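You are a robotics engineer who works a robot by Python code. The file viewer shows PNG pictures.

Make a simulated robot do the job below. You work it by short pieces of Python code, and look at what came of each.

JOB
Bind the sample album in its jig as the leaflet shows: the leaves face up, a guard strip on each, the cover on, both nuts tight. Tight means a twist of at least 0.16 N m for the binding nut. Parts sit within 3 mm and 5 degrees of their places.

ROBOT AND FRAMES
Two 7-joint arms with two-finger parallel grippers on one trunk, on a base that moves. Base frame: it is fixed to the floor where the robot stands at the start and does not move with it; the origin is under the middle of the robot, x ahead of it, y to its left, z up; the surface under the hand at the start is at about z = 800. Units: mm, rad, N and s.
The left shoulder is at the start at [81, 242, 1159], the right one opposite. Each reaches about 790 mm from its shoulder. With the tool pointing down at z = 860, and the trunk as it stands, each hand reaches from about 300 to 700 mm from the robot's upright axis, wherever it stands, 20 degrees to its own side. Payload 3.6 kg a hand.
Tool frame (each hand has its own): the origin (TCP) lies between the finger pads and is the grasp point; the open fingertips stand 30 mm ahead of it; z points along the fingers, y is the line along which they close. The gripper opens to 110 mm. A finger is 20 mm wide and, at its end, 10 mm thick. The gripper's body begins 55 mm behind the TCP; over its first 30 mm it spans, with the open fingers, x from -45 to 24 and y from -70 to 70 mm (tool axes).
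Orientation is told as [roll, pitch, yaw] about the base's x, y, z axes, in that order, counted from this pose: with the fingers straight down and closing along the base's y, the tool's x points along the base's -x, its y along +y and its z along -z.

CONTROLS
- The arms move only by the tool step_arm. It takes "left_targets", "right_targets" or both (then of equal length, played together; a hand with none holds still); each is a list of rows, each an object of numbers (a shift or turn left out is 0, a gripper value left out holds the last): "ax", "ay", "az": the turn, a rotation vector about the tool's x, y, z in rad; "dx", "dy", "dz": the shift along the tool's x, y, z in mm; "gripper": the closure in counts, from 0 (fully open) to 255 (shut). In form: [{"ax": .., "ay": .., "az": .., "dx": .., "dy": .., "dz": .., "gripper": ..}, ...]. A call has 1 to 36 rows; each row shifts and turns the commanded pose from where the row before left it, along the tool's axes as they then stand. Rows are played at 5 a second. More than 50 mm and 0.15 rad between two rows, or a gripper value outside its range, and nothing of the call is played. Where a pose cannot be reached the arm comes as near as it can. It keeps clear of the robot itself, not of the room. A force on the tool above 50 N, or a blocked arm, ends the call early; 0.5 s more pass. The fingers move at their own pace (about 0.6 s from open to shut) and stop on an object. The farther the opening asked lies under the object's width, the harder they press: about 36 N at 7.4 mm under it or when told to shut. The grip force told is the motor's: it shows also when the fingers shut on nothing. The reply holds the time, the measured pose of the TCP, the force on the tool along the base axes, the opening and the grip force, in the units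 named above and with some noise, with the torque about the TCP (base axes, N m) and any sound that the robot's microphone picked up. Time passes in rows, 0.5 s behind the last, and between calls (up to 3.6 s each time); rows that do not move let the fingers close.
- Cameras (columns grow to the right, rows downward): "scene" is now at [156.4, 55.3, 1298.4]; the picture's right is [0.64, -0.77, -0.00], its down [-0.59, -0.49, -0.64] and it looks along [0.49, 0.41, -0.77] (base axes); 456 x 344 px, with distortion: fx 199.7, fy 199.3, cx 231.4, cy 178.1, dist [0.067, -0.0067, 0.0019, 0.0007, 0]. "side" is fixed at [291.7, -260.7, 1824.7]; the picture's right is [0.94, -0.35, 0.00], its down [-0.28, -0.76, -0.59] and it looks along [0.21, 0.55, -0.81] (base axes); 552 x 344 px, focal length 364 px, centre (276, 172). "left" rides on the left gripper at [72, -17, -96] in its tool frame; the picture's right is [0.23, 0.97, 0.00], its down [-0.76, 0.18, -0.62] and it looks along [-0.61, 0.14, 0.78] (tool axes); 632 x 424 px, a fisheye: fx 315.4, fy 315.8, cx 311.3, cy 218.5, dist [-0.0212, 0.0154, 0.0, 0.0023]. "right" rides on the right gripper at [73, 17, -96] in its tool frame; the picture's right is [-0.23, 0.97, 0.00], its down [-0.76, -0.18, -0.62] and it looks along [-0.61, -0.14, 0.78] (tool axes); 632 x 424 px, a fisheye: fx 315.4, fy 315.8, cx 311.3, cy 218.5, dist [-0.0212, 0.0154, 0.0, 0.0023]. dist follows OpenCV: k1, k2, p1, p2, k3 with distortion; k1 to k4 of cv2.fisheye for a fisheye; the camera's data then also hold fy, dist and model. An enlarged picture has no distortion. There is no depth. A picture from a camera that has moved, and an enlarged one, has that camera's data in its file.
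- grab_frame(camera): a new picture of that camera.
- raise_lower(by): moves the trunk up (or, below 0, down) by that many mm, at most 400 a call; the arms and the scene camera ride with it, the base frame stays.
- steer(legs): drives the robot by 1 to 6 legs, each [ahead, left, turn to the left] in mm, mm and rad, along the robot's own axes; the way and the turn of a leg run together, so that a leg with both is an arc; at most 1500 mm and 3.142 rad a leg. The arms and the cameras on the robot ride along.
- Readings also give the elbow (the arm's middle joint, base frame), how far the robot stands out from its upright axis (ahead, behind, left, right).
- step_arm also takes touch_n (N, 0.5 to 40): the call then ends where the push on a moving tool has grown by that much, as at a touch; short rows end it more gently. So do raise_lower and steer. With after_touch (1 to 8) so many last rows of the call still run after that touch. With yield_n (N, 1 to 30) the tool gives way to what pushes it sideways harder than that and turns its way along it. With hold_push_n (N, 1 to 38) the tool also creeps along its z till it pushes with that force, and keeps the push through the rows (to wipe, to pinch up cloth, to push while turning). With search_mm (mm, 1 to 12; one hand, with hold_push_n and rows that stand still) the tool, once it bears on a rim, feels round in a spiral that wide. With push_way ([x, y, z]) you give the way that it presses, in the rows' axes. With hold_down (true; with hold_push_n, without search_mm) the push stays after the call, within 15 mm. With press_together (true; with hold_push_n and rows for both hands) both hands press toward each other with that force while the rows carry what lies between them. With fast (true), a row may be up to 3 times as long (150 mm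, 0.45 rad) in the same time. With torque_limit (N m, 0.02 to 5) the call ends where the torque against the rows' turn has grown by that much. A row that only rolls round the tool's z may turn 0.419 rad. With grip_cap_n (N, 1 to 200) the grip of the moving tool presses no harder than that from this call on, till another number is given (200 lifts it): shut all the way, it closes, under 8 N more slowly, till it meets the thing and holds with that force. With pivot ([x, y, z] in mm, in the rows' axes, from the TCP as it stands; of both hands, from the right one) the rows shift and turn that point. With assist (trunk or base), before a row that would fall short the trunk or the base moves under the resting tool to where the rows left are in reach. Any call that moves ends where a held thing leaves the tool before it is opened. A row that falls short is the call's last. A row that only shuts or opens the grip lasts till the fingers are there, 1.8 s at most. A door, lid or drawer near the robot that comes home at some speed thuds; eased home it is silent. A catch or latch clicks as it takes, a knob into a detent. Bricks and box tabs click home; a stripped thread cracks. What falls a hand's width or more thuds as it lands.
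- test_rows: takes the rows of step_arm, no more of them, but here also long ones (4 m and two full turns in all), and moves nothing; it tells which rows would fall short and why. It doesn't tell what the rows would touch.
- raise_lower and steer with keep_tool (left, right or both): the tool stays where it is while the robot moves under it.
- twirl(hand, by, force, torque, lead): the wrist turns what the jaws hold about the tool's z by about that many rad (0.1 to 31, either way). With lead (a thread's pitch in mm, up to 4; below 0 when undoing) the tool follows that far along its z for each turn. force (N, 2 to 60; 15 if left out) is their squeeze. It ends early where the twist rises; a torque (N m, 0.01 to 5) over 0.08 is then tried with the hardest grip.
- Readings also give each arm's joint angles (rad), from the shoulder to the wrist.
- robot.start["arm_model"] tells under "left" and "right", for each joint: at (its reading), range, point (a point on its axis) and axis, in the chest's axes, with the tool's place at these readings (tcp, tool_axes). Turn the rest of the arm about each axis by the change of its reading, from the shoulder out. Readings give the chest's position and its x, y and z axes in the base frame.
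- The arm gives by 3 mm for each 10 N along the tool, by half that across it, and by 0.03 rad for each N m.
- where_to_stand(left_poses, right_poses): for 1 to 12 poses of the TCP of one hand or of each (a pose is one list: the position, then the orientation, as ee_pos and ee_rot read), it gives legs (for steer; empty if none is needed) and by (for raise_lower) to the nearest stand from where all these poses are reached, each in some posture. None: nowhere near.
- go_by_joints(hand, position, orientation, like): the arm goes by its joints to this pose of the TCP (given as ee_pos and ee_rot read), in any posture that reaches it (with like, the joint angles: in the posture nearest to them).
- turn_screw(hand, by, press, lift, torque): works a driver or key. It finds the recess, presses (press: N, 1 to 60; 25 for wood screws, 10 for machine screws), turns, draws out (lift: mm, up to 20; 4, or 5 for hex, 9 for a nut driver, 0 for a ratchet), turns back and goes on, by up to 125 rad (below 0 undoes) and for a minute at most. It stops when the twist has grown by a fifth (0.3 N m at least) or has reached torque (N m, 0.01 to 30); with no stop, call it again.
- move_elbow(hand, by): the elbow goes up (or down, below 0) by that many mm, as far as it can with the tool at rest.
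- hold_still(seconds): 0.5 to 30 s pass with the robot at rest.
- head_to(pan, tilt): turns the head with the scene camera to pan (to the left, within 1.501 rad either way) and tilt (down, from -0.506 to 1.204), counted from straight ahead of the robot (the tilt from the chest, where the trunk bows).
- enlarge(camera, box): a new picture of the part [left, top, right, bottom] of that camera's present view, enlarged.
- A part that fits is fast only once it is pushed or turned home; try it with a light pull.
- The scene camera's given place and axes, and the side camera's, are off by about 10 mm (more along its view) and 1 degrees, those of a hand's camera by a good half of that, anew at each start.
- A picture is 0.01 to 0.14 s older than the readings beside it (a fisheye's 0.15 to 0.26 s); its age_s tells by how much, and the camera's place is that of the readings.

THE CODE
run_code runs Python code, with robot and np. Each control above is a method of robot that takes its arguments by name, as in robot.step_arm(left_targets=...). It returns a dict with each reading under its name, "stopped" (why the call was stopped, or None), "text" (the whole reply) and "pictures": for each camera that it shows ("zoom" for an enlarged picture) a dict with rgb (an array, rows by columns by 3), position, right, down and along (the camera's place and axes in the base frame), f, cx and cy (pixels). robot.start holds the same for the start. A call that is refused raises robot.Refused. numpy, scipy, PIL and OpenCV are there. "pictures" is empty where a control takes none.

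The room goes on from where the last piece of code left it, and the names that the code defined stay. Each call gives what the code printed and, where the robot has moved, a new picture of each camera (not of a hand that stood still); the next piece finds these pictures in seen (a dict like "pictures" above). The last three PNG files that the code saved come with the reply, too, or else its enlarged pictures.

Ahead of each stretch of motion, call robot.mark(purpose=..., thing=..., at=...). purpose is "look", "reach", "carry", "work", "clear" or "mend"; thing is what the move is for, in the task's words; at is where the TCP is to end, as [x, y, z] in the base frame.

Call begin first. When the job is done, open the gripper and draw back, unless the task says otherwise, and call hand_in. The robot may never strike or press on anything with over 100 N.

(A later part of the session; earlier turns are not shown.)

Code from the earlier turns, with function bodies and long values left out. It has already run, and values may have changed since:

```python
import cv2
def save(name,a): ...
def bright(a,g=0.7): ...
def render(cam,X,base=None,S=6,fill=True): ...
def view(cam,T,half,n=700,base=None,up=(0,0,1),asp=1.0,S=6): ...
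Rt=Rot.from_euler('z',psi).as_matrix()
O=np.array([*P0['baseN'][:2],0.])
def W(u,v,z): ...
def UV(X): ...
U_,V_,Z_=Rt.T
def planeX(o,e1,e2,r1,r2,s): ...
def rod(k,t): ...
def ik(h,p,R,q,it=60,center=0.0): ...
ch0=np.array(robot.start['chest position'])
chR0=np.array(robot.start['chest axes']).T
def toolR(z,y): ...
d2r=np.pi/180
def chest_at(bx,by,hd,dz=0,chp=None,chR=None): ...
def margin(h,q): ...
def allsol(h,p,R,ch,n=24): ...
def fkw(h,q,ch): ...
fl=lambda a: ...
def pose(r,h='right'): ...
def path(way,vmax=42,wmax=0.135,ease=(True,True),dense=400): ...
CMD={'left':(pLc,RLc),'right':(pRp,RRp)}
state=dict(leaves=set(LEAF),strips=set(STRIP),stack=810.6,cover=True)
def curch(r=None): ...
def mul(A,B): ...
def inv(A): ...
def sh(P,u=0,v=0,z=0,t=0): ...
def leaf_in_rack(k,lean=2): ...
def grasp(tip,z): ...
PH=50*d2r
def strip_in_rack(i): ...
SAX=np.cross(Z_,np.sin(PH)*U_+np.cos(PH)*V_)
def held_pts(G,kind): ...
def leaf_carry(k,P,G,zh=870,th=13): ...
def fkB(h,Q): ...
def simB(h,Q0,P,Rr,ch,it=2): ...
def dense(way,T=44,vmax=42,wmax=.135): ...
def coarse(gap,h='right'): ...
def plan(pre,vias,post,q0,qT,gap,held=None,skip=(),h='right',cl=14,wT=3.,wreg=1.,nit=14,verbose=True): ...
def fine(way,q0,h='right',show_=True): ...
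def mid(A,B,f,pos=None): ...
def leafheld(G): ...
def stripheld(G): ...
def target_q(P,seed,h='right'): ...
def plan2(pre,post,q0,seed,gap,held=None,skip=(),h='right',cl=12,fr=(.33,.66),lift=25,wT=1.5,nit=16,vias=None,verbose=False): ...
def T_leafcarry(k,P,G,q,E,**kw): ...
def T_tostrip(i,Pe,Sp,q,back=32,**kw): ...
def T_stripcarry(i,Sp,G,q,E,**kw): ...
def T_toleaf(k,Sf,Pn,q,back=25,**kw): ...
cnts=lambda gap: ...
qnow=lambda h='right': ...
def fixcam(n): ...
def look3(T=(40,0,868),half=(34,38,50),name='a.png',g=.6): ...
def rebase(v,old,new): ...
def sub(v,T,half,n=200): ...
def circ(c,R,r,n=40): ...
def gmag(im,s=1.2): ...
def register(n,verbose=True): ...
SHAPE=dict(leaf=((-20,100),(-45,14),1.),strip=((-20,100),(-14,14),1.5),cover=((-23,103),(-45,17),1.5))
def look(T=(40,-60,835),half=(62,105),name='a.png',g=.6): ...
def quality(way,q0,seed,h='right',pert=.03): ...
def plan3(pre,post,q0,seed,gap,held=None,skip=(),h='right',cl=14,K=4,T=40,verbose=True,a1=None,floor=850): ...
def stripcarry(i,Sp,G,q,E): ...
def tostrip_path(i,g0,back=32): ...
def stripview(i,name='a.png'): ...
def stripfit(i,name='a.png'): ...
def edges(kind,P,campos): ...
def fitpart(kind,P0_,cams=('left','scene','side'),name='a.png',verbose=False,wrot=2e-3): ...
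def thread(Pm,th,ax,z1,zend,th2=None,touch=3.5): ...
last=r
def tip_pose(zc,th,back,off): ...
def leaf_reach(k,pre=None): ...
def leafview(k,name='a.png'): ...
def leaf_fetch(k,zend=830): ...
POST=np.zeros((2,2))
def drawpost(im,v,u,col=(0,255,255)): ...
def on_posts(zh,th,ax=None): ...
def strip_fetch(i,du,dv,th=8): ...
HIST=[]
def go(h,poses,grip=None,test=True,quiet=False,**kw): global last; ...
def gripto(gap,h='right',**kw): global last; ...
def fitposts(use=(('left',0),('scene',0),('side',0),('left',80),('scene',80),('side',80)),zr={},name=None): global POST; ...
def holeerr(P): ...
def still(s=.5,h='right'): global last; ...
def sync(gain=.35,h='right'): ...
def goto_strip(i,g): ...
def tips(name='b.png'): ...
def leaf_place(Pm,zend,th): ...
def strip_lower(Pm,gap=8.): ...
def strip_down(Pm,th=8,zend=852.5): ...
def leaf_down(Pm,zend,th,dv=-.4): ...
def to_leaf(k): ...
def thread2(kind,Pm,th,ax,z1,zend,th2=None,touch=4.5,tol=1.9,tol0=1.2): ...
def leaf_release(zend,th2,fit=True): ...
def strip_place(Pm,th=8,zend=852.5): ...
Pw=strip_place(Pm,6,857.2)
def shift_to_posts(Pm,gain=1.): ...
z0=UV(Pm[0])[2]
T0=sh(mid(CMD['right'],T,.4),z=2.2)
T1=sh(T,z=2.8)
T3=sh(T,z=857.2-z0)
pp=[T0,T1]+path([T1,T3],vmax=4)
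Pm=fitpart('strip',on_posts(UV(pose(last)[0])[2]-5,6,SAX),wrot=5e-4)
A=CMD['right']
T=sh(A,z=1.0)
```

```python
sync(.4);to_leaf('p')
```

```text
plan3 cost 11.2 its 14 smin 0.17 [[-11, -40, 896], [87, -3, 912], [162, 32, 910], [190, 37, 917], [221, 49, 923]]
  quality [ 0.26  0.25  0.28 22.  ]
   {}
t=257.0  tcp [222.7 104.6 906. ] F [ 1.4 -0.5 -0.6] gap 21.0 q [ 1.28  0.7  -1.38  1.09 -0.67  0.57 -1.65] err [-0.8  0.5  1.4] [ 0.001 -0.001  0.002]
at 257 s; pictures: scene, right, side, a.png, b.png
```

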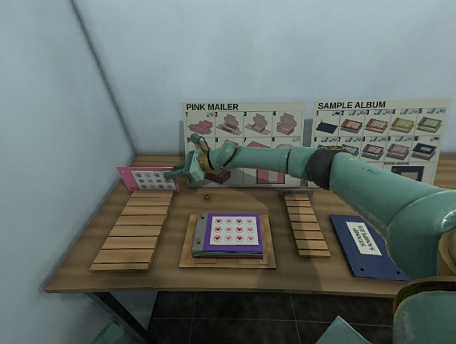

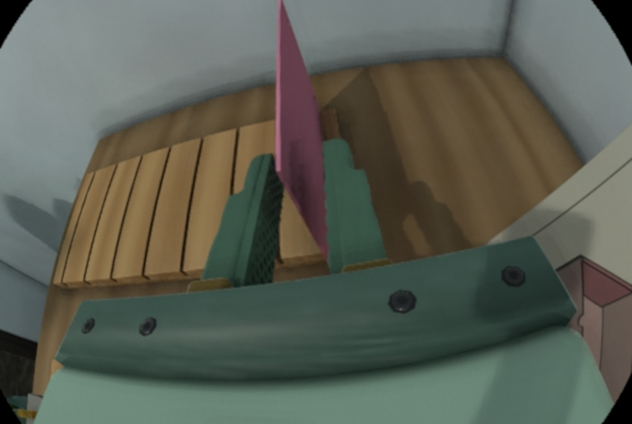

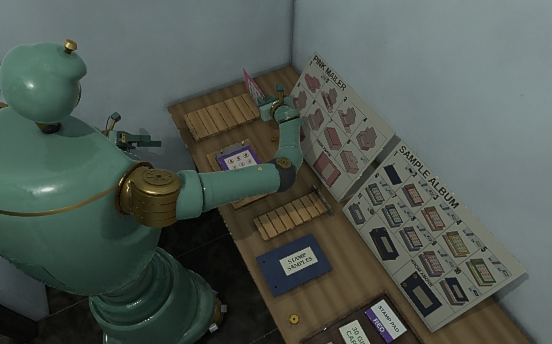

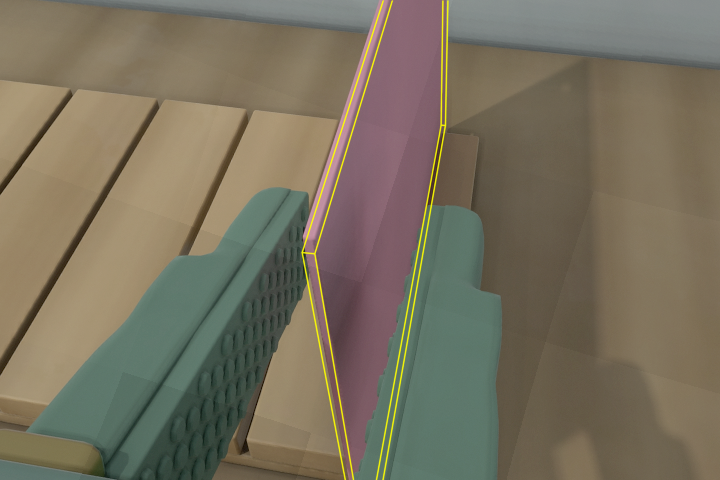

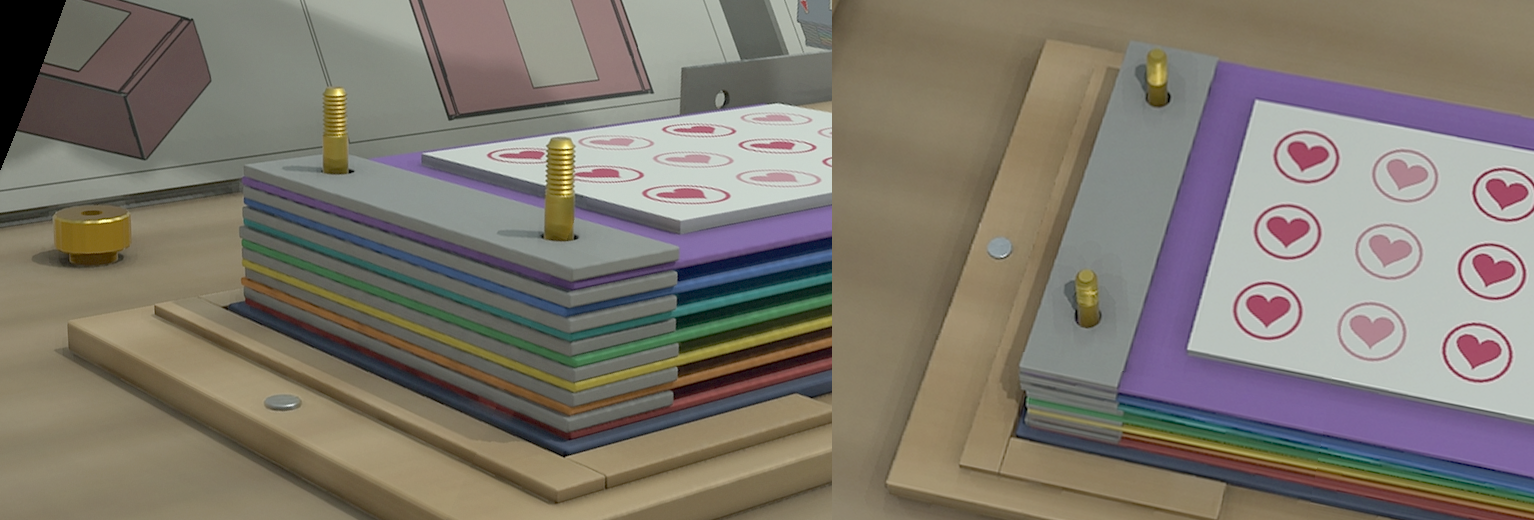

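```python
fitposts(use=(('left',0),('scene',0),('left',80),('scene',80)));print(state)
Pm=leaf_fetch('p',853);print(holeerr(Pm),HIST[-1][1].round(3))
```

```text
posts u -0.73 v -0.30 -0.24 res [ 0.08 -0.14 -0.1   0.18]
{'leaves': {'p'}, 'strips': {8}, 'stack': 844.0999999999997, 'cover': True}
t=257.6 grip: gap 3.3 force 36.2 F [ 0.1 -0.3  0.2]
  quality [ 0.82  0.17  0.15 18.  ]
   {('held', 'lrack'): (1.7, 0)}
t=261.9  tcp [  78.7 -160.9  913.9] F [-0.   0.3 -0.4] gap 3.3 q [ 1.01  1.46 -1.46  1.74 -0.32  1.1  -0.81] err [ 0.2 -0.1 -0.9] [ 0.    -0.007  0.001]
  holes [ -1.63  -0.89 871.86] [ 78.37  -0.58 872.53] normal [-0.009  0.233  0.973] score 0.751
[-0.906 -0.587 -0.341] [ 0.236 -0.146 -0.946  0.    -0.007  0.001]
at 262 s; pictures: scene, right, side, a.png
```

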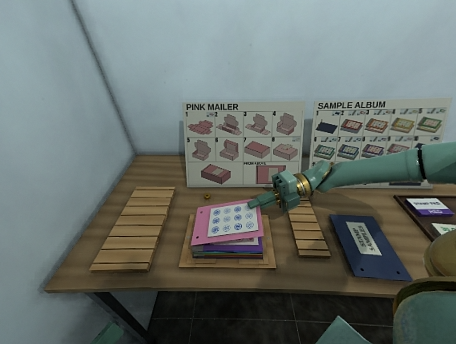

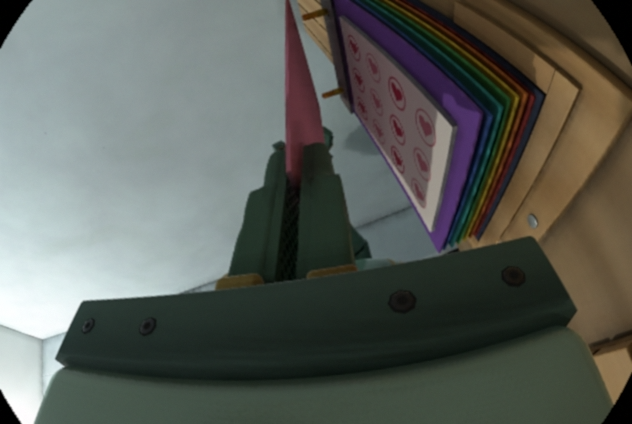

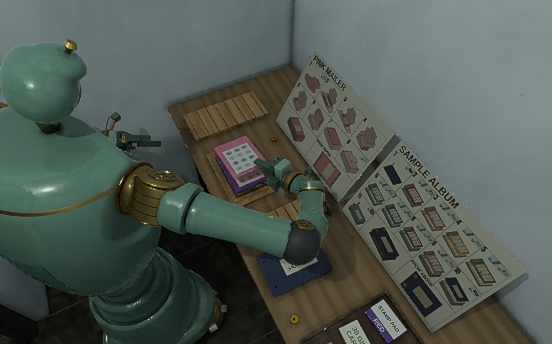

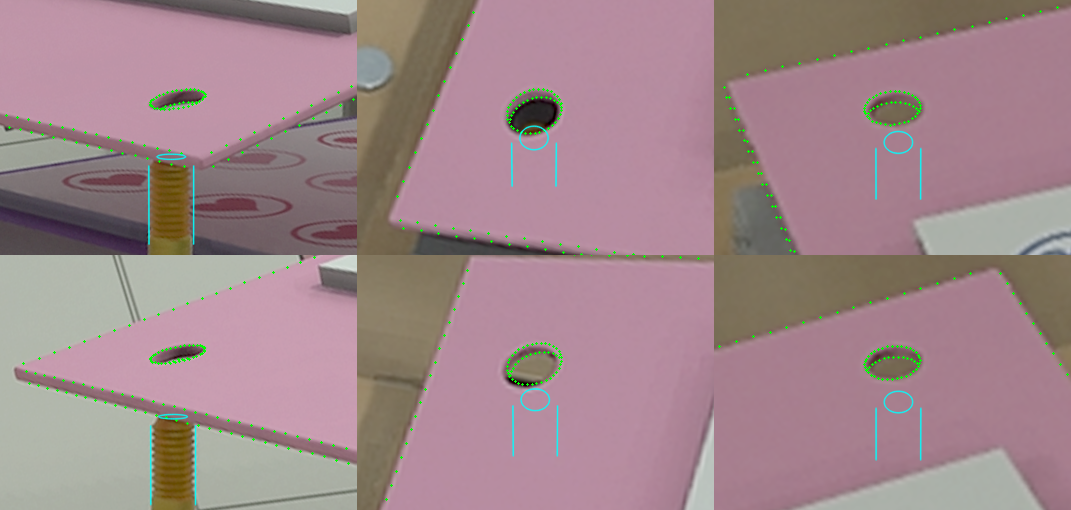

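```python
POST[:,1]-=.3
g=leaf_place(Pm,852.5,11.);print(g)
if g is not None: du,dv=goto_strip(8,g);print(du,dv)
else:
    POST[:,1]+=.3;Pm=fitpart('leaf',on_posts(UV(pose(last)[0])[2]-33,11));print(holeerr(Pm))
```

```text
{}
t=263.9  tcp [  79.7 -161.9  887.4] F [ 1.8  1.2 -1.7] gap 3.3 q [ 1.06  1.41 -1.61  1.66 -0.24  1.15 -0.97] err [0.2 0.5 0.3] [-0.    -0.002 -0.001]
  holes [ -0.48  -0.73 853.38] [ 79.52  -0.66 853.52] normal [-0.002  0.19   0.982] score 0.759
  tip z 881.7 open to 46
46.434235310190275
  rows 16 margins [1.88 0.96 0.96 0.86 2.23 1.5  0.6 ] dq/row 0.17 elb zmin 1108 end [ 1.04  1.53 -1.59  1.13 -0.55  1.26 -2.39]
{('finger', 'stack'): (3.9, 0)}
t=269.3  tcp [ 216.  -399.6  867.1] F [ 0.2 -0.4 -0.3] gap 14.7 q [ 0.98  1.59 -1.49  1.12 -0.61  1.35 -2.4 ] err [ 1.2 -0.2  1. ] [-0.002 -0.001 -0.004]
  posts u -0.25 v -0.48 -0.38 res [ 0.05 -0.06 -0.15 -0.09  0.16  0.02]
  strip seen du 1.15 dv -0.60; reading-cmd [ 0.6  -0.09  0.52]
0.5504911506049895 -0.5071607778824074
at 269 s; pictures: scene, right, side, b.png, c.png, d.png
```

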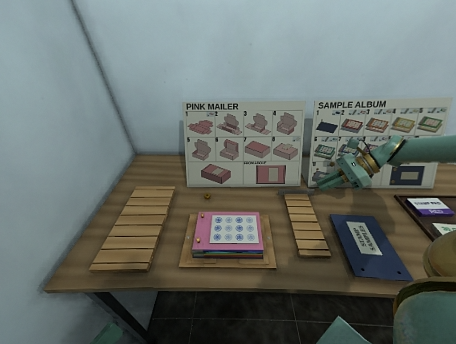

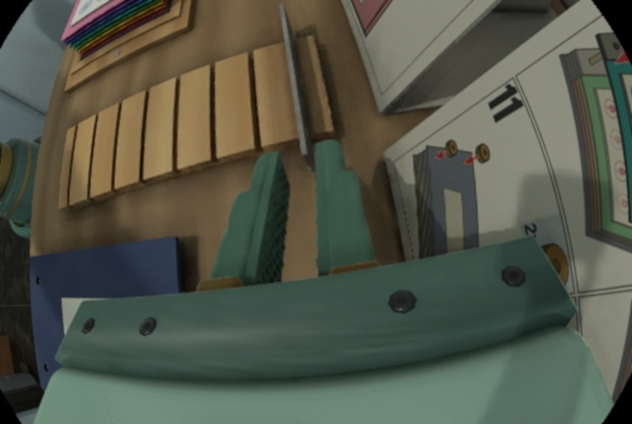

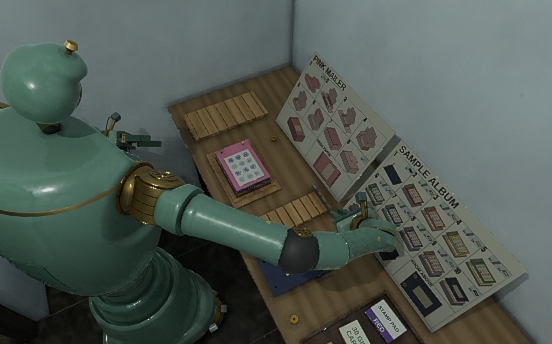

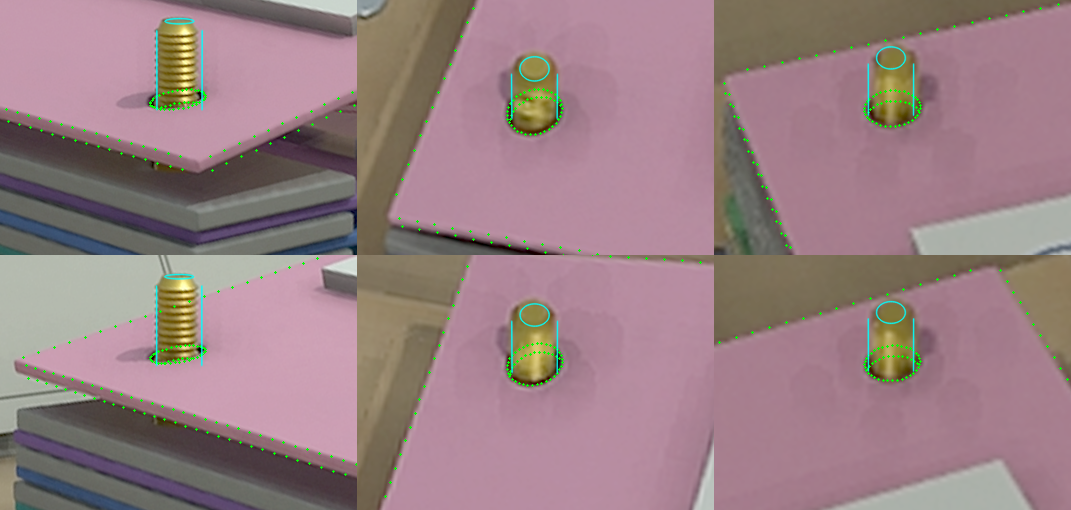

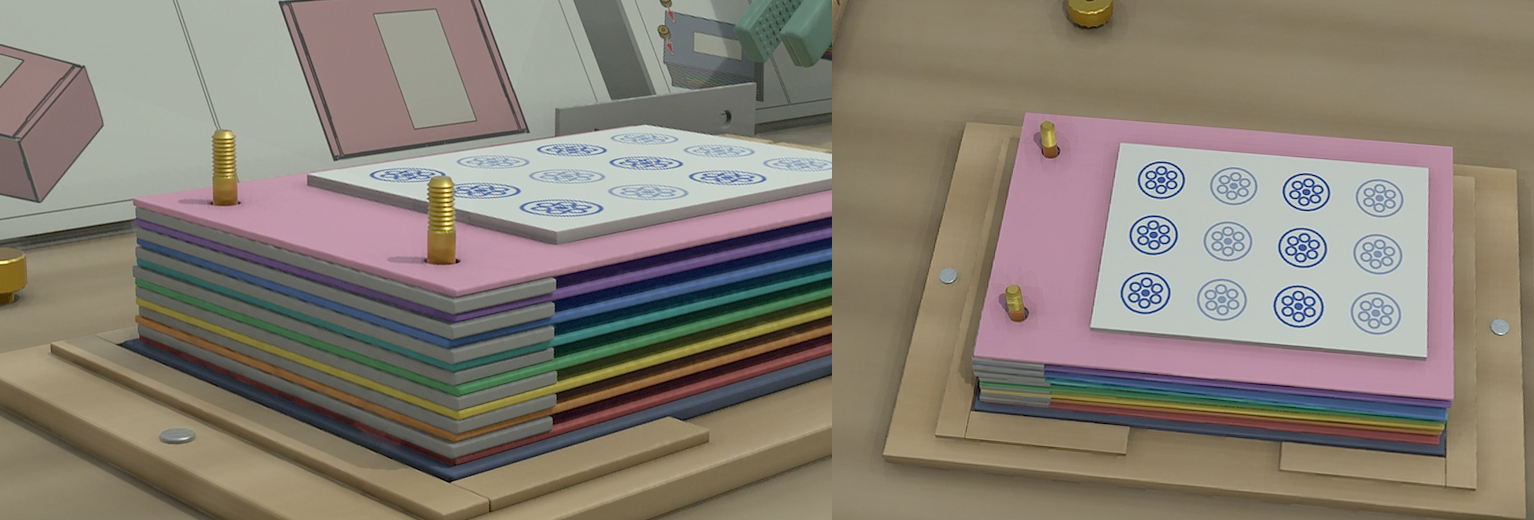

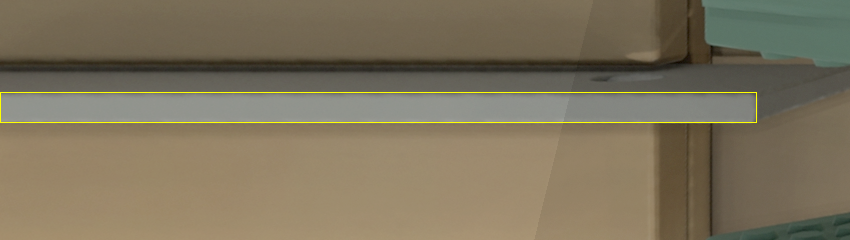

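```python
Pm=strip_fetch(8,du,dv-.7,th=6);print(holeerr(Pm),HIST[-1][1].round(3))
p,R_=pose(last);print('hole in tool',(R_.T@(Pm[0]-p)).round(1))
```

```text
t=271.2 grip: gap 2.2 force 35.4 F [-0.  -0.5  0.3]
  plan3 cost 10.0 its 8 smin 0.16 [[214, -313, 872], [200, -161, 884], [172, -33, 886], [108, 32, 905], [17, 7, 907]]
  quality [ 0.28  0.19  0.3  21.  ]
   {('held', 'srack'): (3.2, 0), ('finger', 'postN'): (6.0, 21), ('held', 'postF'): (5.6, 21)}
t=276.2  tcp [-34.5 -23.8 882. ] F [-0.1  0.  -0.4] gap 2.2 q [ 0.52  0.77 -1.4   2.28 -0.51 -1.65  0.48] err [-3.2 -2.4 -0.9] [0.002 0.004 0.008]
  holes [ -2.63  -2.96 877.75] [ 77.09  -2.09 871.11] normal [0.082 0.069 0.994] score 0.669
[-2.524 -2.479 -1.716] [-3.179 -2.433 -0.89   0.002  0.004  0.008]
hole in tool [ 5.   0.2 38. ]
at 276 s; pictures: scene, right, side, a.png
```

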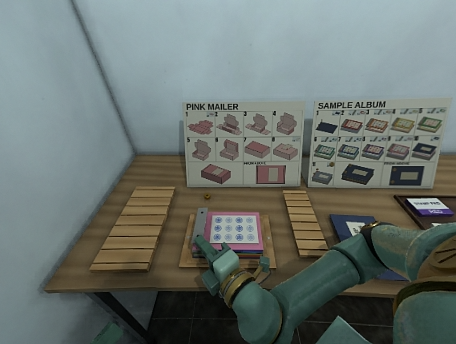

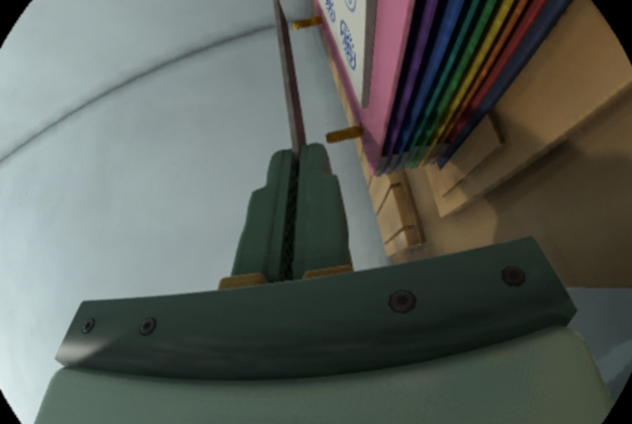

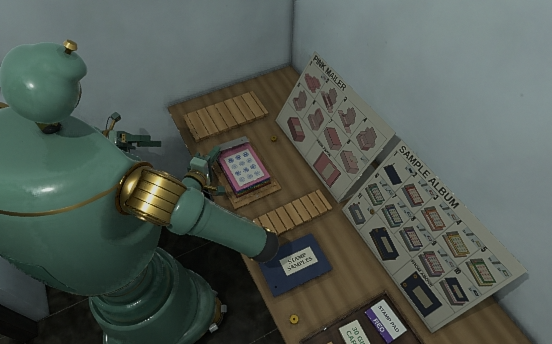

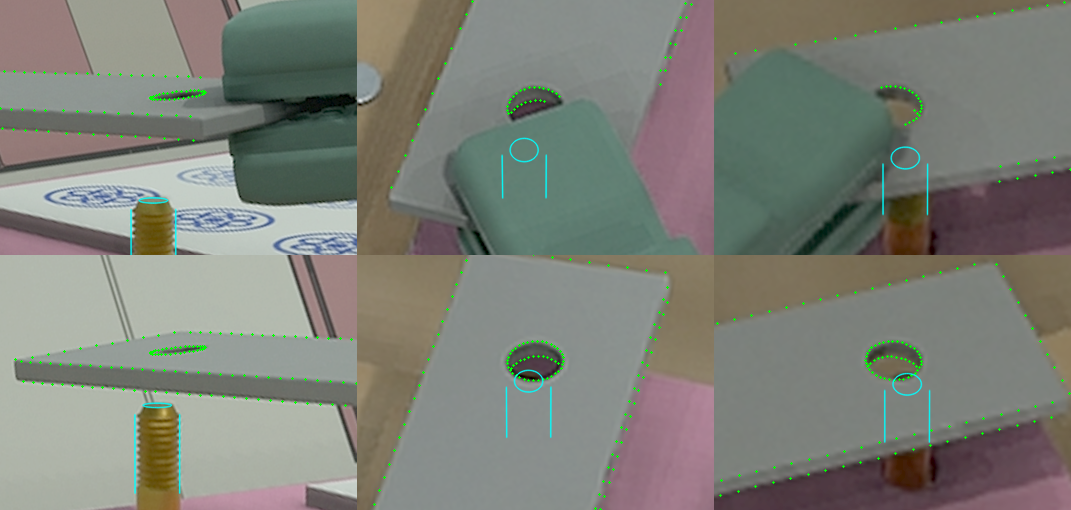

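```python
Pw=strip_place(Pm,6,861.3)
if Pw is None:
    Pm=fitpart('strip',on_posts(UV(pose(last)[0])[2]-5,6,SAX),wrot=5e-4);print(holeerr(Pm))
```

```text
holes [ -1.46  -0.94 873.76] [ 78.27  -0.75 867.11] normal [0.083 0.069 0.994] score 0.686
  left over [-1.35 -0.46 -0.37] [-1.979  0.008 -0.74  -0.004  0.001  0.   ]
   {('finger', 'stack'): (2.4, 0), ('finger', 'postN'): (3.7, 0)}
t=278.7  tcp [-33.1 -20.7 866.5] F [ 1.5 -0.4  0.9] gap 2.2 q [ 0.5   0.75 -1.41  2.22 -0.55 -1.64  0.52] err [-0.7 -0.5  0.8] [ 0.    -0.001  0.   ]
  holes [ -1.16  -0.4  861.83] [ 78.61  -0.34 855.82] normal [0.075 0.064 0.995] score 0.659
  tip z 862.6 -> 862.2 pitch 5.9 -> 5.9 hole ahead 7.8
t=279.8 stopped in row 1 (right hand): the force on the tool changed by as much as was asked; the commanded pose now lies on the row's line, as far along as the tool got tcp [-32.  -19.8 867. ] F [1.1 0.2 1.9] gap 8.0 q [ 0.5   0.75 -1.41  2.22 -0.55 -1.64  0.52] err [0.3 0.5 1.3] [ 0.002 -0.006 -0.002]
  holes [ -0.14   0.16 859.99] [ 79.32  -0.36 850.78] normal [0.115 0.019 0.993] score 0.641
at 280 s; pictures: scene, right, side, b.png, a.png, c.png
```

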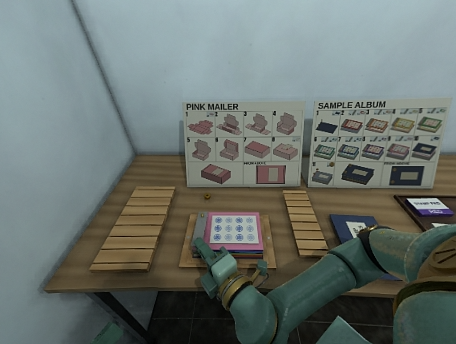

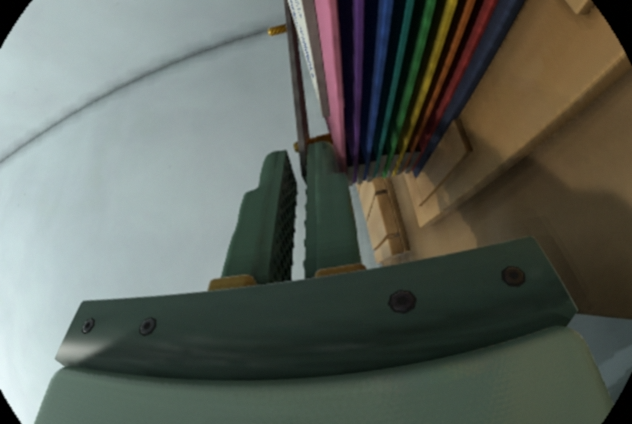

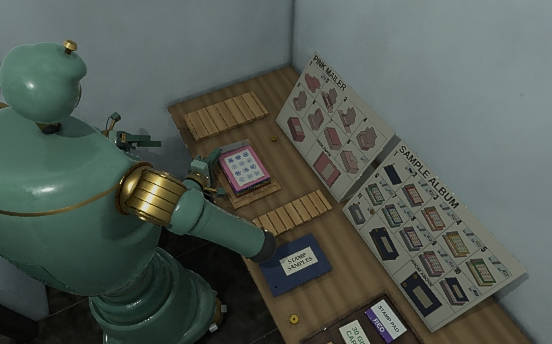

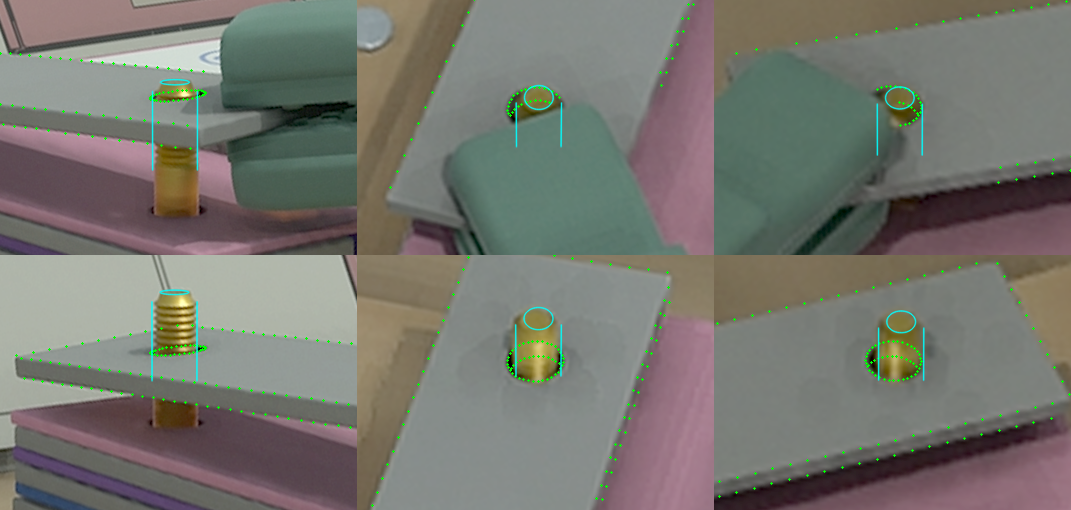

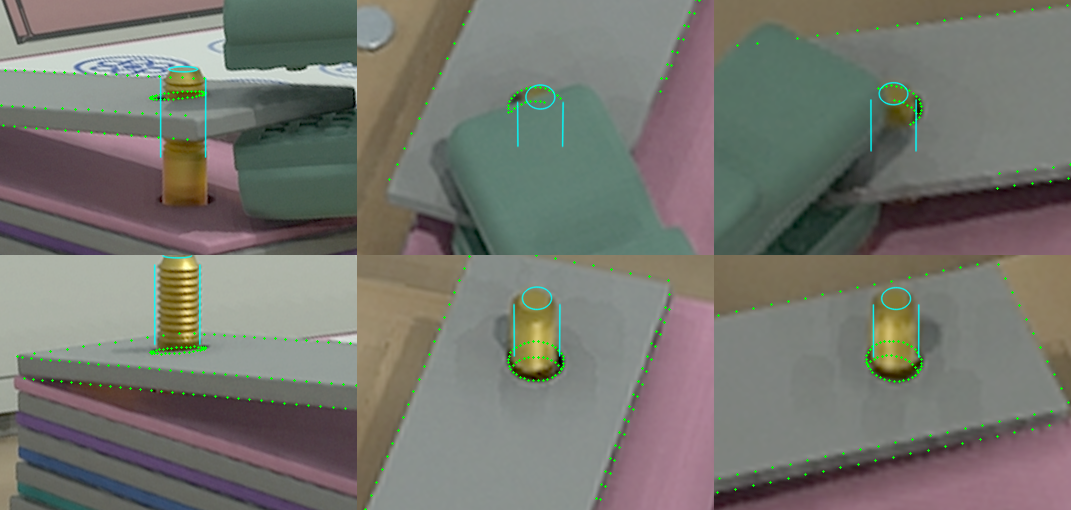

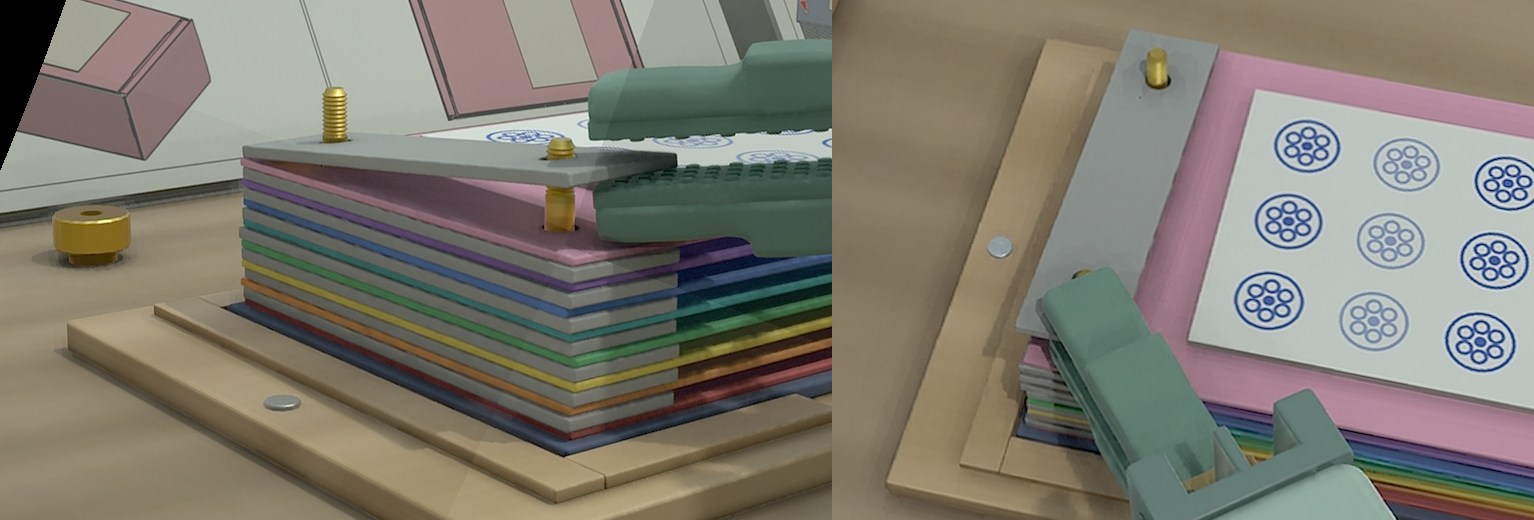

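```python
cs=register('scene',False);cd=fixcam('side')
a=view('scene',W(20,-470,812),130,n=700,base=cs,asp=1.2);b=view('side',W(20,-470,812),130,n=700,base=cd,asp=1.2)
save('a.png',bright(np.hstack([a['rgb'],b['rgb']]),.6))
import json;am=robot.start['arm_model'];print(json.dumps(am['right'])[:2500])
```

```text
{"at": [2.05984, 0.04084, -1.6064, 1.85633, -1.81514, 1.76104, -1.89316], "range": [[-1.15192, 2.96706], [-0.40143, 2.56563], [-2.56563, 2.56563], [0.03491, 2.51327], [-2.86234, 2.86234], [-2.86234, 2.86234], [-3.00197, 3.00197]], "point": [[19.4, -174.0, 0.2], [19.4, -242.0, 0.1], [102.0, -245.8, 44.1], [296.1, -225.6, 146.4], [303.0, -129.2, 146.2], [264.2, 60.7, 118.0], [273.6, 60.7, 63.8]], "axis": [[0.0, -1.0, -0.0002], [0.4703, 0.0002, -0.8825], [0.8818, -0.0408, 0.4699], [-0.4687, 0.0354, 0.8827], [-0.1978, 0.9696, -0.1439], [-0.7241, 0.2742, -0.6328], [0.1705, 0.0003, -0.9854]], "slides": [false, false, false, false, false, false, false], "tcp": [296.6, 60.7, -69.2], "tool_axes": [[-0.9854, -0.0004, -0.1705], [-0.0004, 1.0, 0.0002], [0.1705, 0.0003, -0.9854]]}
at 280 s; pictures: a.png
```

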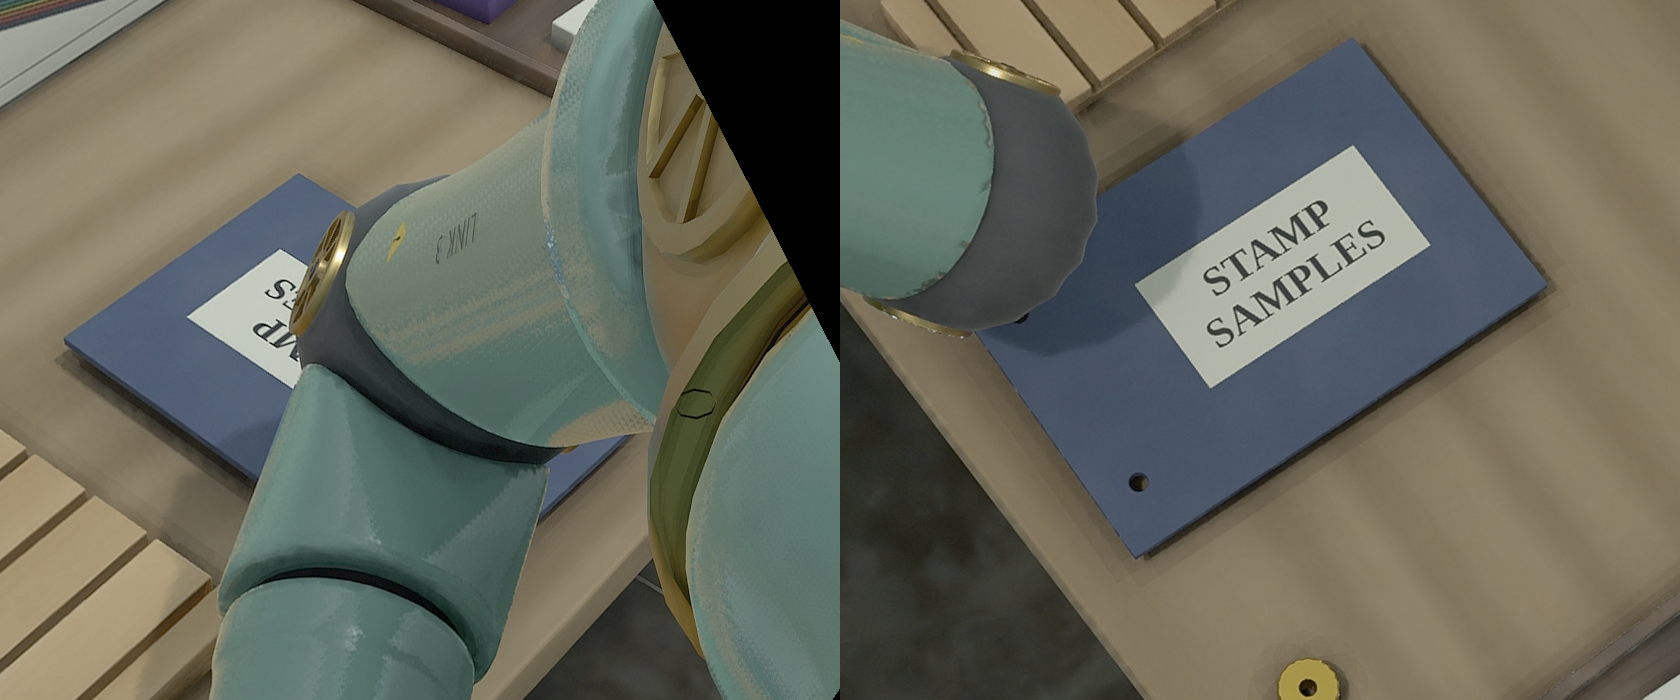

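```python
print(SHAPE,UV(np.array([-18.9,334.3,0])),ch0,chR0,O)
for h in('left','right'):
    print(h,[UV(x).round().tolist() for x in fkw(h,qnow(h),curch())[2]] if 1 else '')
```

```text
{'leaf': ((-20, 100), (-45, 14), 0.9), 'strip': ((-20, 100), (-14, 14), 1.4), 'cover': ((-23, 103), (-45, 17), 1.5)} [-450.304 -153.352    0.   ] [  61.6   -0.2 1161.2] [[ 0.985  0.     0.171]
 [ 0.     1.     0.   ]
 [-0.171 -0.     0.985]] [410.533 538.941   0.   ]
left [[-488.0, 31.0, 1160.0], [-529.0, 85.0, 1159.0], [-558.0, 64.0, 1073.0], [-603.0, 34.0, 859.0], [-527.0, 94.0, 855.0], [-379.0, 211.0, 906.0], [-330.0, 185.0, 905.0]]
right [[-277.0, -246.0, 1159.0], [-236.0, -300.0, 1159.0], [-179.0, -337.0, 1094.0], [-52.0, -399.0, 926.0], [-84.0, -314.0, 895.0], [-178.0, -142.0, 887.0], [-136.0, -106.0, 881.0]]
at 280 s; pictures: none, as the robot has not moved
```

```python
PL=pose(last,'left');print('left axes (cols x,y,z) in table frame\n',(Rt.T@PL[1]).round(2),UV(PL[0]))
YAW=np.arctan2(U_[1],U_[0])
def stand(u,v,yaw):
    b=W(u,v,0);return chest_at(b[0],b[1],YAW+yaw*d2r)
print(curch()[0],stand(-450.3,-153.4,np.degrees(.765-YAW))[0])
def hdir(a,p=0): return (np.cos(a*d2r)*U_+np.sin(a*d2r)*V_)*np.cos(p*d2r)-np.sin(p*d2r)*Z_
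def flat(tip,a,p,ydown=True):
    z=hdir(a,p);R=toolR(z,-Z_ if ydown else Z_);return (np.array(tip)-28.3*z,R)
def down(pt,a):
    return (np.array(pt),toolR(-Z_,hdir(a)))
ch=stand(-410,-185,0)
def show(h,P,ch,n=16):
    for q,ps in allsol(h,P[0],P[1],ch,n): print('   ',h,q.round(2),'m %.2f'%margin(h,q).min(),'elbow',UV(ps[3]).round())
for a in(-25,-10):
    for yd in(True,False):
        print('pickup',a,yd);show('left',flat(W(-44,-440,812),a,10,yd),ch)
```

```text
left axes (cols x,y,z) in table frame
 [[ 0.42 -0.23  0.88]
 [ 0.73 -0.48 -0.48]
 [ 0.54  0.84 -0.03]] [-212.455  119.759  900.2  ]
[  29.1  374.6 1162.6] [  25.685  376.769 1161.2  ]
pickup -25 True
    left [ 0.21 -0.32 -1.3   1.27  1.49  1.05 -0.46] m 0.08 elbow [-311.  -70.  872.]
    left [ 0.69 -0.32 -1.82  1.27 -0.36 -1.59 -2.6 ] m 0.08 elbow [-194.  -68.  904.]
pickup -25 False
    left [ 0.28 -0.31 -1.38  1.27 -0.98 -1.14  0.16] m 0.09 elbow [-292.  -66.  872.]
pickup -10 True
pickup -10 False
at 280 s; pictures: none, as the robot has not moved
```

```python
def best(h,P,ch,seeds):
    out=(-1,None,None);c,cR=ch
    for s in seeds:
        q,e,ps=ik(h,cR.T@(P[0]-c),cR.T@P[1],s,it=40,center=.5)
        if e<3e-3:
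            m=margin(h,q);m[3]=min(q[3]-.35,2.51-q[3]+.1);m=m.min()
            if m>out[0]: out=(m,q,ps@cR.T+c)
    return out
sL=[np.array(x) for x in([.6,.1,-1.4,1.4,-1,-1.1,.2],[.3,0,-1,1.5,1.4,1,-.4],[.6,0,-1,1.5,-1.4,-1,2.4],[.5,0,-1,1.5,1.5,1,2.6])]
sD=[np.array(x) for x in([1.2,.5,-1.2,1.,-1.,1.3,-1],[1.2,.5,-1.2,1.,1.,-1.3,1],[1.,.2,-.3,1.,0,1.3,0],[1.,.2,-.3,1.,0,-1.3,0],[1.6,.4,-1.6,1.,-1.6,1.6,-1.6])]
for yaw in(0,-10,-20,-30):
  for u,v in((-410,-185),(-430,-260),(-480,-260),(-430,-340),(-480,-340)):
    ch=stand(u,v,yaw)
    a=best('left',flat(W(-44,-440,812),-15,10,False),ch,sL);b=best('left',flat(W(-44,-440,812),-15,10,True),ch,sL)
    sl=UV(fkw('left',np.zeros(7),ch)[2][1]);sr=UV(fkw('right',np.zeros(7),ch)[2][1])
    print(yaw,u,v,'pick %.2f %.2f'%(a[0],b[0]),'| L->nutA %.0f  R->post %.0f R->place %.0f'%(np.hypot(203-sl[0],4-sl[1]),np.hypot(*sr[:2]),np.hypot(40-sr[0],-365-sr[1])),a[1].round(2) if a[1] is not None else '')
```

```text
0 -410 -185 pick -1.00 -1.00 | L->nutA 535  R->post 539 R->place 375 
0 -430 -260 pick 0.22 0.23 | L->nutA 553  R->post 612 R->place 413 [ 0.23 -0.19 -1.31  1.45 -0.97 -1.27  0.17]
0 -480 -260 pick 0.20 0.22 | L->nutA 603  R->post 642 R->place 460 [ 0.36 -0.2  -1.29  1.38 -0.87 -1.24  0.18]
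0 -430 -340 pick 0.45 0.48 | L->nutA 562  R->post 679 R->place 446 [ 0.15  0.05 -1.24  1.74 -0.96 -1.2   0.08]
0 -480 -340 pick 0.44 0.48 | L->nutA 611  R->post 706 R->place 490 [ 0.28  0.04 -1.2   1.68 -0.86 -1.16  0.07]
-10 -410 -185 pick 0.06 0.09 | L->nutA 493  R->post 575 R->place 419 [ 0.29 -0.34 -1.31  1.23  1.36  1.48  2.64]
-10 -430 -260 pick 0.30 0.35 | L->nutA 513  R->post 646 R->place 457 [ 0.22 -0.1  -1.24  1.56  1.41  1.4   2.56]
-10 -480 -260 pick 0.31 0.37 | L->nutA 563  R->post 677 R->place 505 [ 0.33 -0.09 -1.2   1.51 -0.85 -1.35  0.21]
-10 -430 -340 pick 0.52 0.50 | L->nutA 526  R->post 711 R->place 489 [ 0.1   0.12 -1.16  1.83 -0.97 -1.31  0.14]
-10 -480 -340 pick 0.53 0.56 | L->nutA 574  R->post 740 R->place 534 [ 0.21  0.13 -1.11  1.79 -0.86 -1.26  0.12]
-20 -410 -185 pick 0.17 0.21 | L->nutA 455  R->post 606 R->place 463 [ 0.3  -0.24 -1.25  1.36  1.32  1.63  2.57]
-20 -430 -260 pick 0.40 0.47 | L->nutA 479  R->post 676 R->place 500 [ 0.2  -0.01 -1.19  1.67  1.36  1.55  2.52]
-20 -480 -260 pick 0.41 0.52 | L->nutA 529  R->post 709 R->place 548 [ 0.26  0.01 -1.09  1.64 -0.85 -1.44  0.23]
-20 -430 -340 pick 0.59 0.56 | L->nutA 496  R->post 738 R->place 530 [ 0.02  0.19 -1.07  1.92 -0.98 -1.41  0.21]
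-20 -480 -340 pick 0.62 0.59 | L->nutA 544  R->post 769 R->place 575 [ 0.11  0.21 -1.01  1.89 -0.88 -1.35  0.18]
-30 -410 -185 pick 0.27 0.34 | L->nutA 423  R->post 634 R->place 506 [ 0.28 -0.13 -1.17  1.49  1.26  1.75  2.5 ]
-30 -430 -260 pick 0.49 0.56 | L->nutA 453  R->post 701 R->place 541 [ 0.16  0.08 -1.11  1.77  1.28  1.68  2.48]
-30 -480 -260 pick 0.49 0.61 | L->nutA 502  R->post 736 R->place 589 [ 0.17  0.09 -0.97  1.76 -0.86 -1.51  0.26]
-30 -430 -340 pick 0.61 0.61 | L->nutA 476  R->post 761 R->place 568 [-0.09  0.24 -0.97  2.   -1.   -1.5   0.29]
-30 -480 -340 pick 0.62 0.62 | L->nutA 523  R->post 794 R->place 614 [-0.01  0.28 -0.89  1.99 -0.9  -1.43  0.25]
at 280 s; pictures: none, as the robot has not moved
```

```python
def cframe(o,yaw,th=0):
    R=rod(Z_,yaw*d2r)@rod(-U_,th*d2r)@Rt;return (np.array(o,float),R)
C0=cframe(W(-47,-484.6,813.3),87.6)
def cgrip(tip,ang,ydown):
    z=np.array([np.cos(ang*d2r),np.sin(ang*d2r),0]);R=toolR(z,[0,0,-1. if ydown else 1.]);return (np.array([tip[0],tip[1],0.])-28.3*z,R)
GL=cgrip((42,-3),-90,False);GR=cgrip((35,-142),62,True)
def ccentre(c,yaw,th=0):
    F=cframe([0,0,0],yaw,th);return (np.array(c)-F[1]@[40,-76,0],F[1])
CH=ccentre(W(-30,-270,930),8,0)
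sR=[np.array(x) for x in([1,1.4,-1.5,1.7,-.3,1.1,-.9],[1.,.5,-1.5,1.5,-.3,.8,-.9],[.6,.5,-1.2,1.8,-.6,.6,-.9])]
sH=[qnow('left'),np.array([.8,.8,-1.,1.7,-1.,1.2,-.6])]
for yaw in(-5,-15,-25):
  for u,v in((-430,-300),(-430,-350),(-430,-400),(-400,-350)):
    ch=stand(u,v,yaw)
    r_=[best('left',flat(W(-44,-442,812),-2.4,10,False),ch,sL[:1]),best('left',mul(CH,GL),ch,sH),best('right',mul(CH,GR),ch,sR),best('right',mul(on_posts(870,10),GR),ch,sR),
        best('left',down(W(203,4,832),90),ch,sD),best('left',down(W(-44,-582,832),0),ch,sD),best('left',down(W(0,0,890),90),ch,sD)]
    print(yaw,u,v,[round(x[0],2) for x in r_],'q4',[round(x[1][3],2) if x[1] is not None else None for x in r_])
```

```text
-5 -430 -300 [np.float64(0.21), np.float64(0.54), np.float64(0.53), np.float64(0.61), np.float64(0.66), -1, np.float64(0.49)] q4 [np.float64(1.47), np.float64(2.07), np.float64(2.08), np.float64(1.71), np.float64(1.01), None, np.float64(2.12)]
-5 -430 -350 [np.float64(0.36), np.float64(0.6), np.float64(0.54), np.float64(0.46), np.float64(0.59), -1, np.float64(0.54)] q4 [np.float64(1.67), np.float64(2.01), np.float64(2.07), np.float64(1.57), np.float64(0.94), None, np.float64(2.07)]
-5 -430 -400 [np.float64(0.5), np.float64(0.69), np.float64(0.59), np.float64(0.3), np.float64(0.46), np.float64(0.16), np.float64(0.62)] q4 [np.float64(1.83), np.float64(1.92), np.float64(2.02), np.float64(1.4), np.float64(0.81), np.float64(1.25), np.float64(1.99)]
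-5 -400 -350 [np.float64(0.36), np.float64(0.51), np.float64(0.46), np.float64(0.47), np.float64(0.81), -1, np.float64(0.43)] q4 [np.float64(1.68), np.float64(2.1), np.float64(2.15), np.float64(1.67), np.float64(1.16), None, np.float64(2.18)]
-15 -430 -300 [np.float64(0.28), np.float64(0.45), np.float64(0.67), np.float64(0.43), np.float64(0.91), -1, np.float64(0.36)] q4 [np.float64(1.58), np.float64(2.16), np.float64(1.94), np.float64(1.53), np.float64(1.26), None, np.float64(2.25)]
-15 -430 -350 [np.float64(0.42), np.float64(0.53), np.float64(0.69), np.float64(0.27), np.float64(0.84), np.float64(0.21), np.float64(0.43)] q4 [np.float64(1.76), np.float64(2.08), np.float64(1.92), np.float64(1.39), np.float64(1.19), np.float64(1.22), np.float64(2.18)]
-15 -430 -400 [np.float64(0.55), np.float64(0.63), np.float64(0.74), np.float64(0.11), np.float64(0.72), np.float64(0.39), np.float64(0.53)] q4 [np.float64(1.91), np.float64(1.98), np.float64(1.87), np.float64(1.2), np.float64(1.07), np.float64(1.47), np.float64(2.08)]
-15 -400 -350 [np.float64(0.41), np.float64(0.45), np.float64(0.59), np.float64(0.3), np.float64(1.01), np.float64(0.21), np.float64(0.33)] q4 [np.float64(1.77), np.float64(2.16), np.float64(2.02), np.float64(1.5), np.float64(1.36), np.float64(1.31), np.float64(2.28)]
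-25 -430 -300 [np.float64(0.34), np.float64(0.4), np.float64(0.84), np.float64(0.23), np.float64(1.01), np.float64(0.29), np.float64(0.28)] q4 [np.float64(1.69), np.float64(2.21), np.float64(1.77), np.float64(1.34), np.float64(1.43), np.float64(1.19), np.float64(2.33)]
-25 -430 -350 [np.float64(0.47), np.float64(0.5), np.float64(0.73), np.float64(0.07), np.float64(0.99), np.float64(0.46), np.float64(0.37)] q4 [np.float64(1.85), np.float64(2.11), np.float64(1.75), np.float64(1.19), np.float64(1.34), np.float64(1.46), np.float64(2.24)]
-25 -430 -400 [np.float64(0.59), np.float64(0.62), np.float64(0.6), -1, np.float64(0.87), np.float64(0.62), np.float64(0.48)] q4 [np.float64(1.99), np.float64(1.99), np.float64(1.7), None, np.float64(1.22), np.float64(1.68), np.float64(2.13)]
-25 -400 -350 [np.float64(0.45), np.float64(0.44), np.float64(0.75), np.float64(0.13), np.float64(0.97), np.float64(0.44), np.float64(0.28)] q4 [np.float64(1.84), np.float64(2.17), np.float64(1.86), np.float64(1.33), np.float64(1.5), np.float64(1.53), np.float64(2.33)]
at 280 s; pictures: none, as the robot has not moved
```

```python
p,R=pose(last);c=register('left',False)
# plane of the finger's side that faces the left camera (tool x = -10)
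X=planeX(p-10*R[:,0],-R[:,2],R[:,1],(-36,24),(-24,24),18)
im=bright(render('left',X,c),.6)
for zz in range(-20,36,5):
    x=int((36-zz)*18);cv2.line(im,(x,0),(x,12),(255,255,0),1);cv2.putText(im,str(zz),(x-8,28),0,.45,(255,255,0),1)
for yy in range(-20,24,2):
    y=int((yy+24)*18);cv2.line(im,(0,y),(12,y),(255,255,0),1);cv2.putText(im,str(yy),(14,y+4),0,.45,(255,255,0),1)
save('a.png',im)
```

```text
at 280 s; pictures: a.png
```

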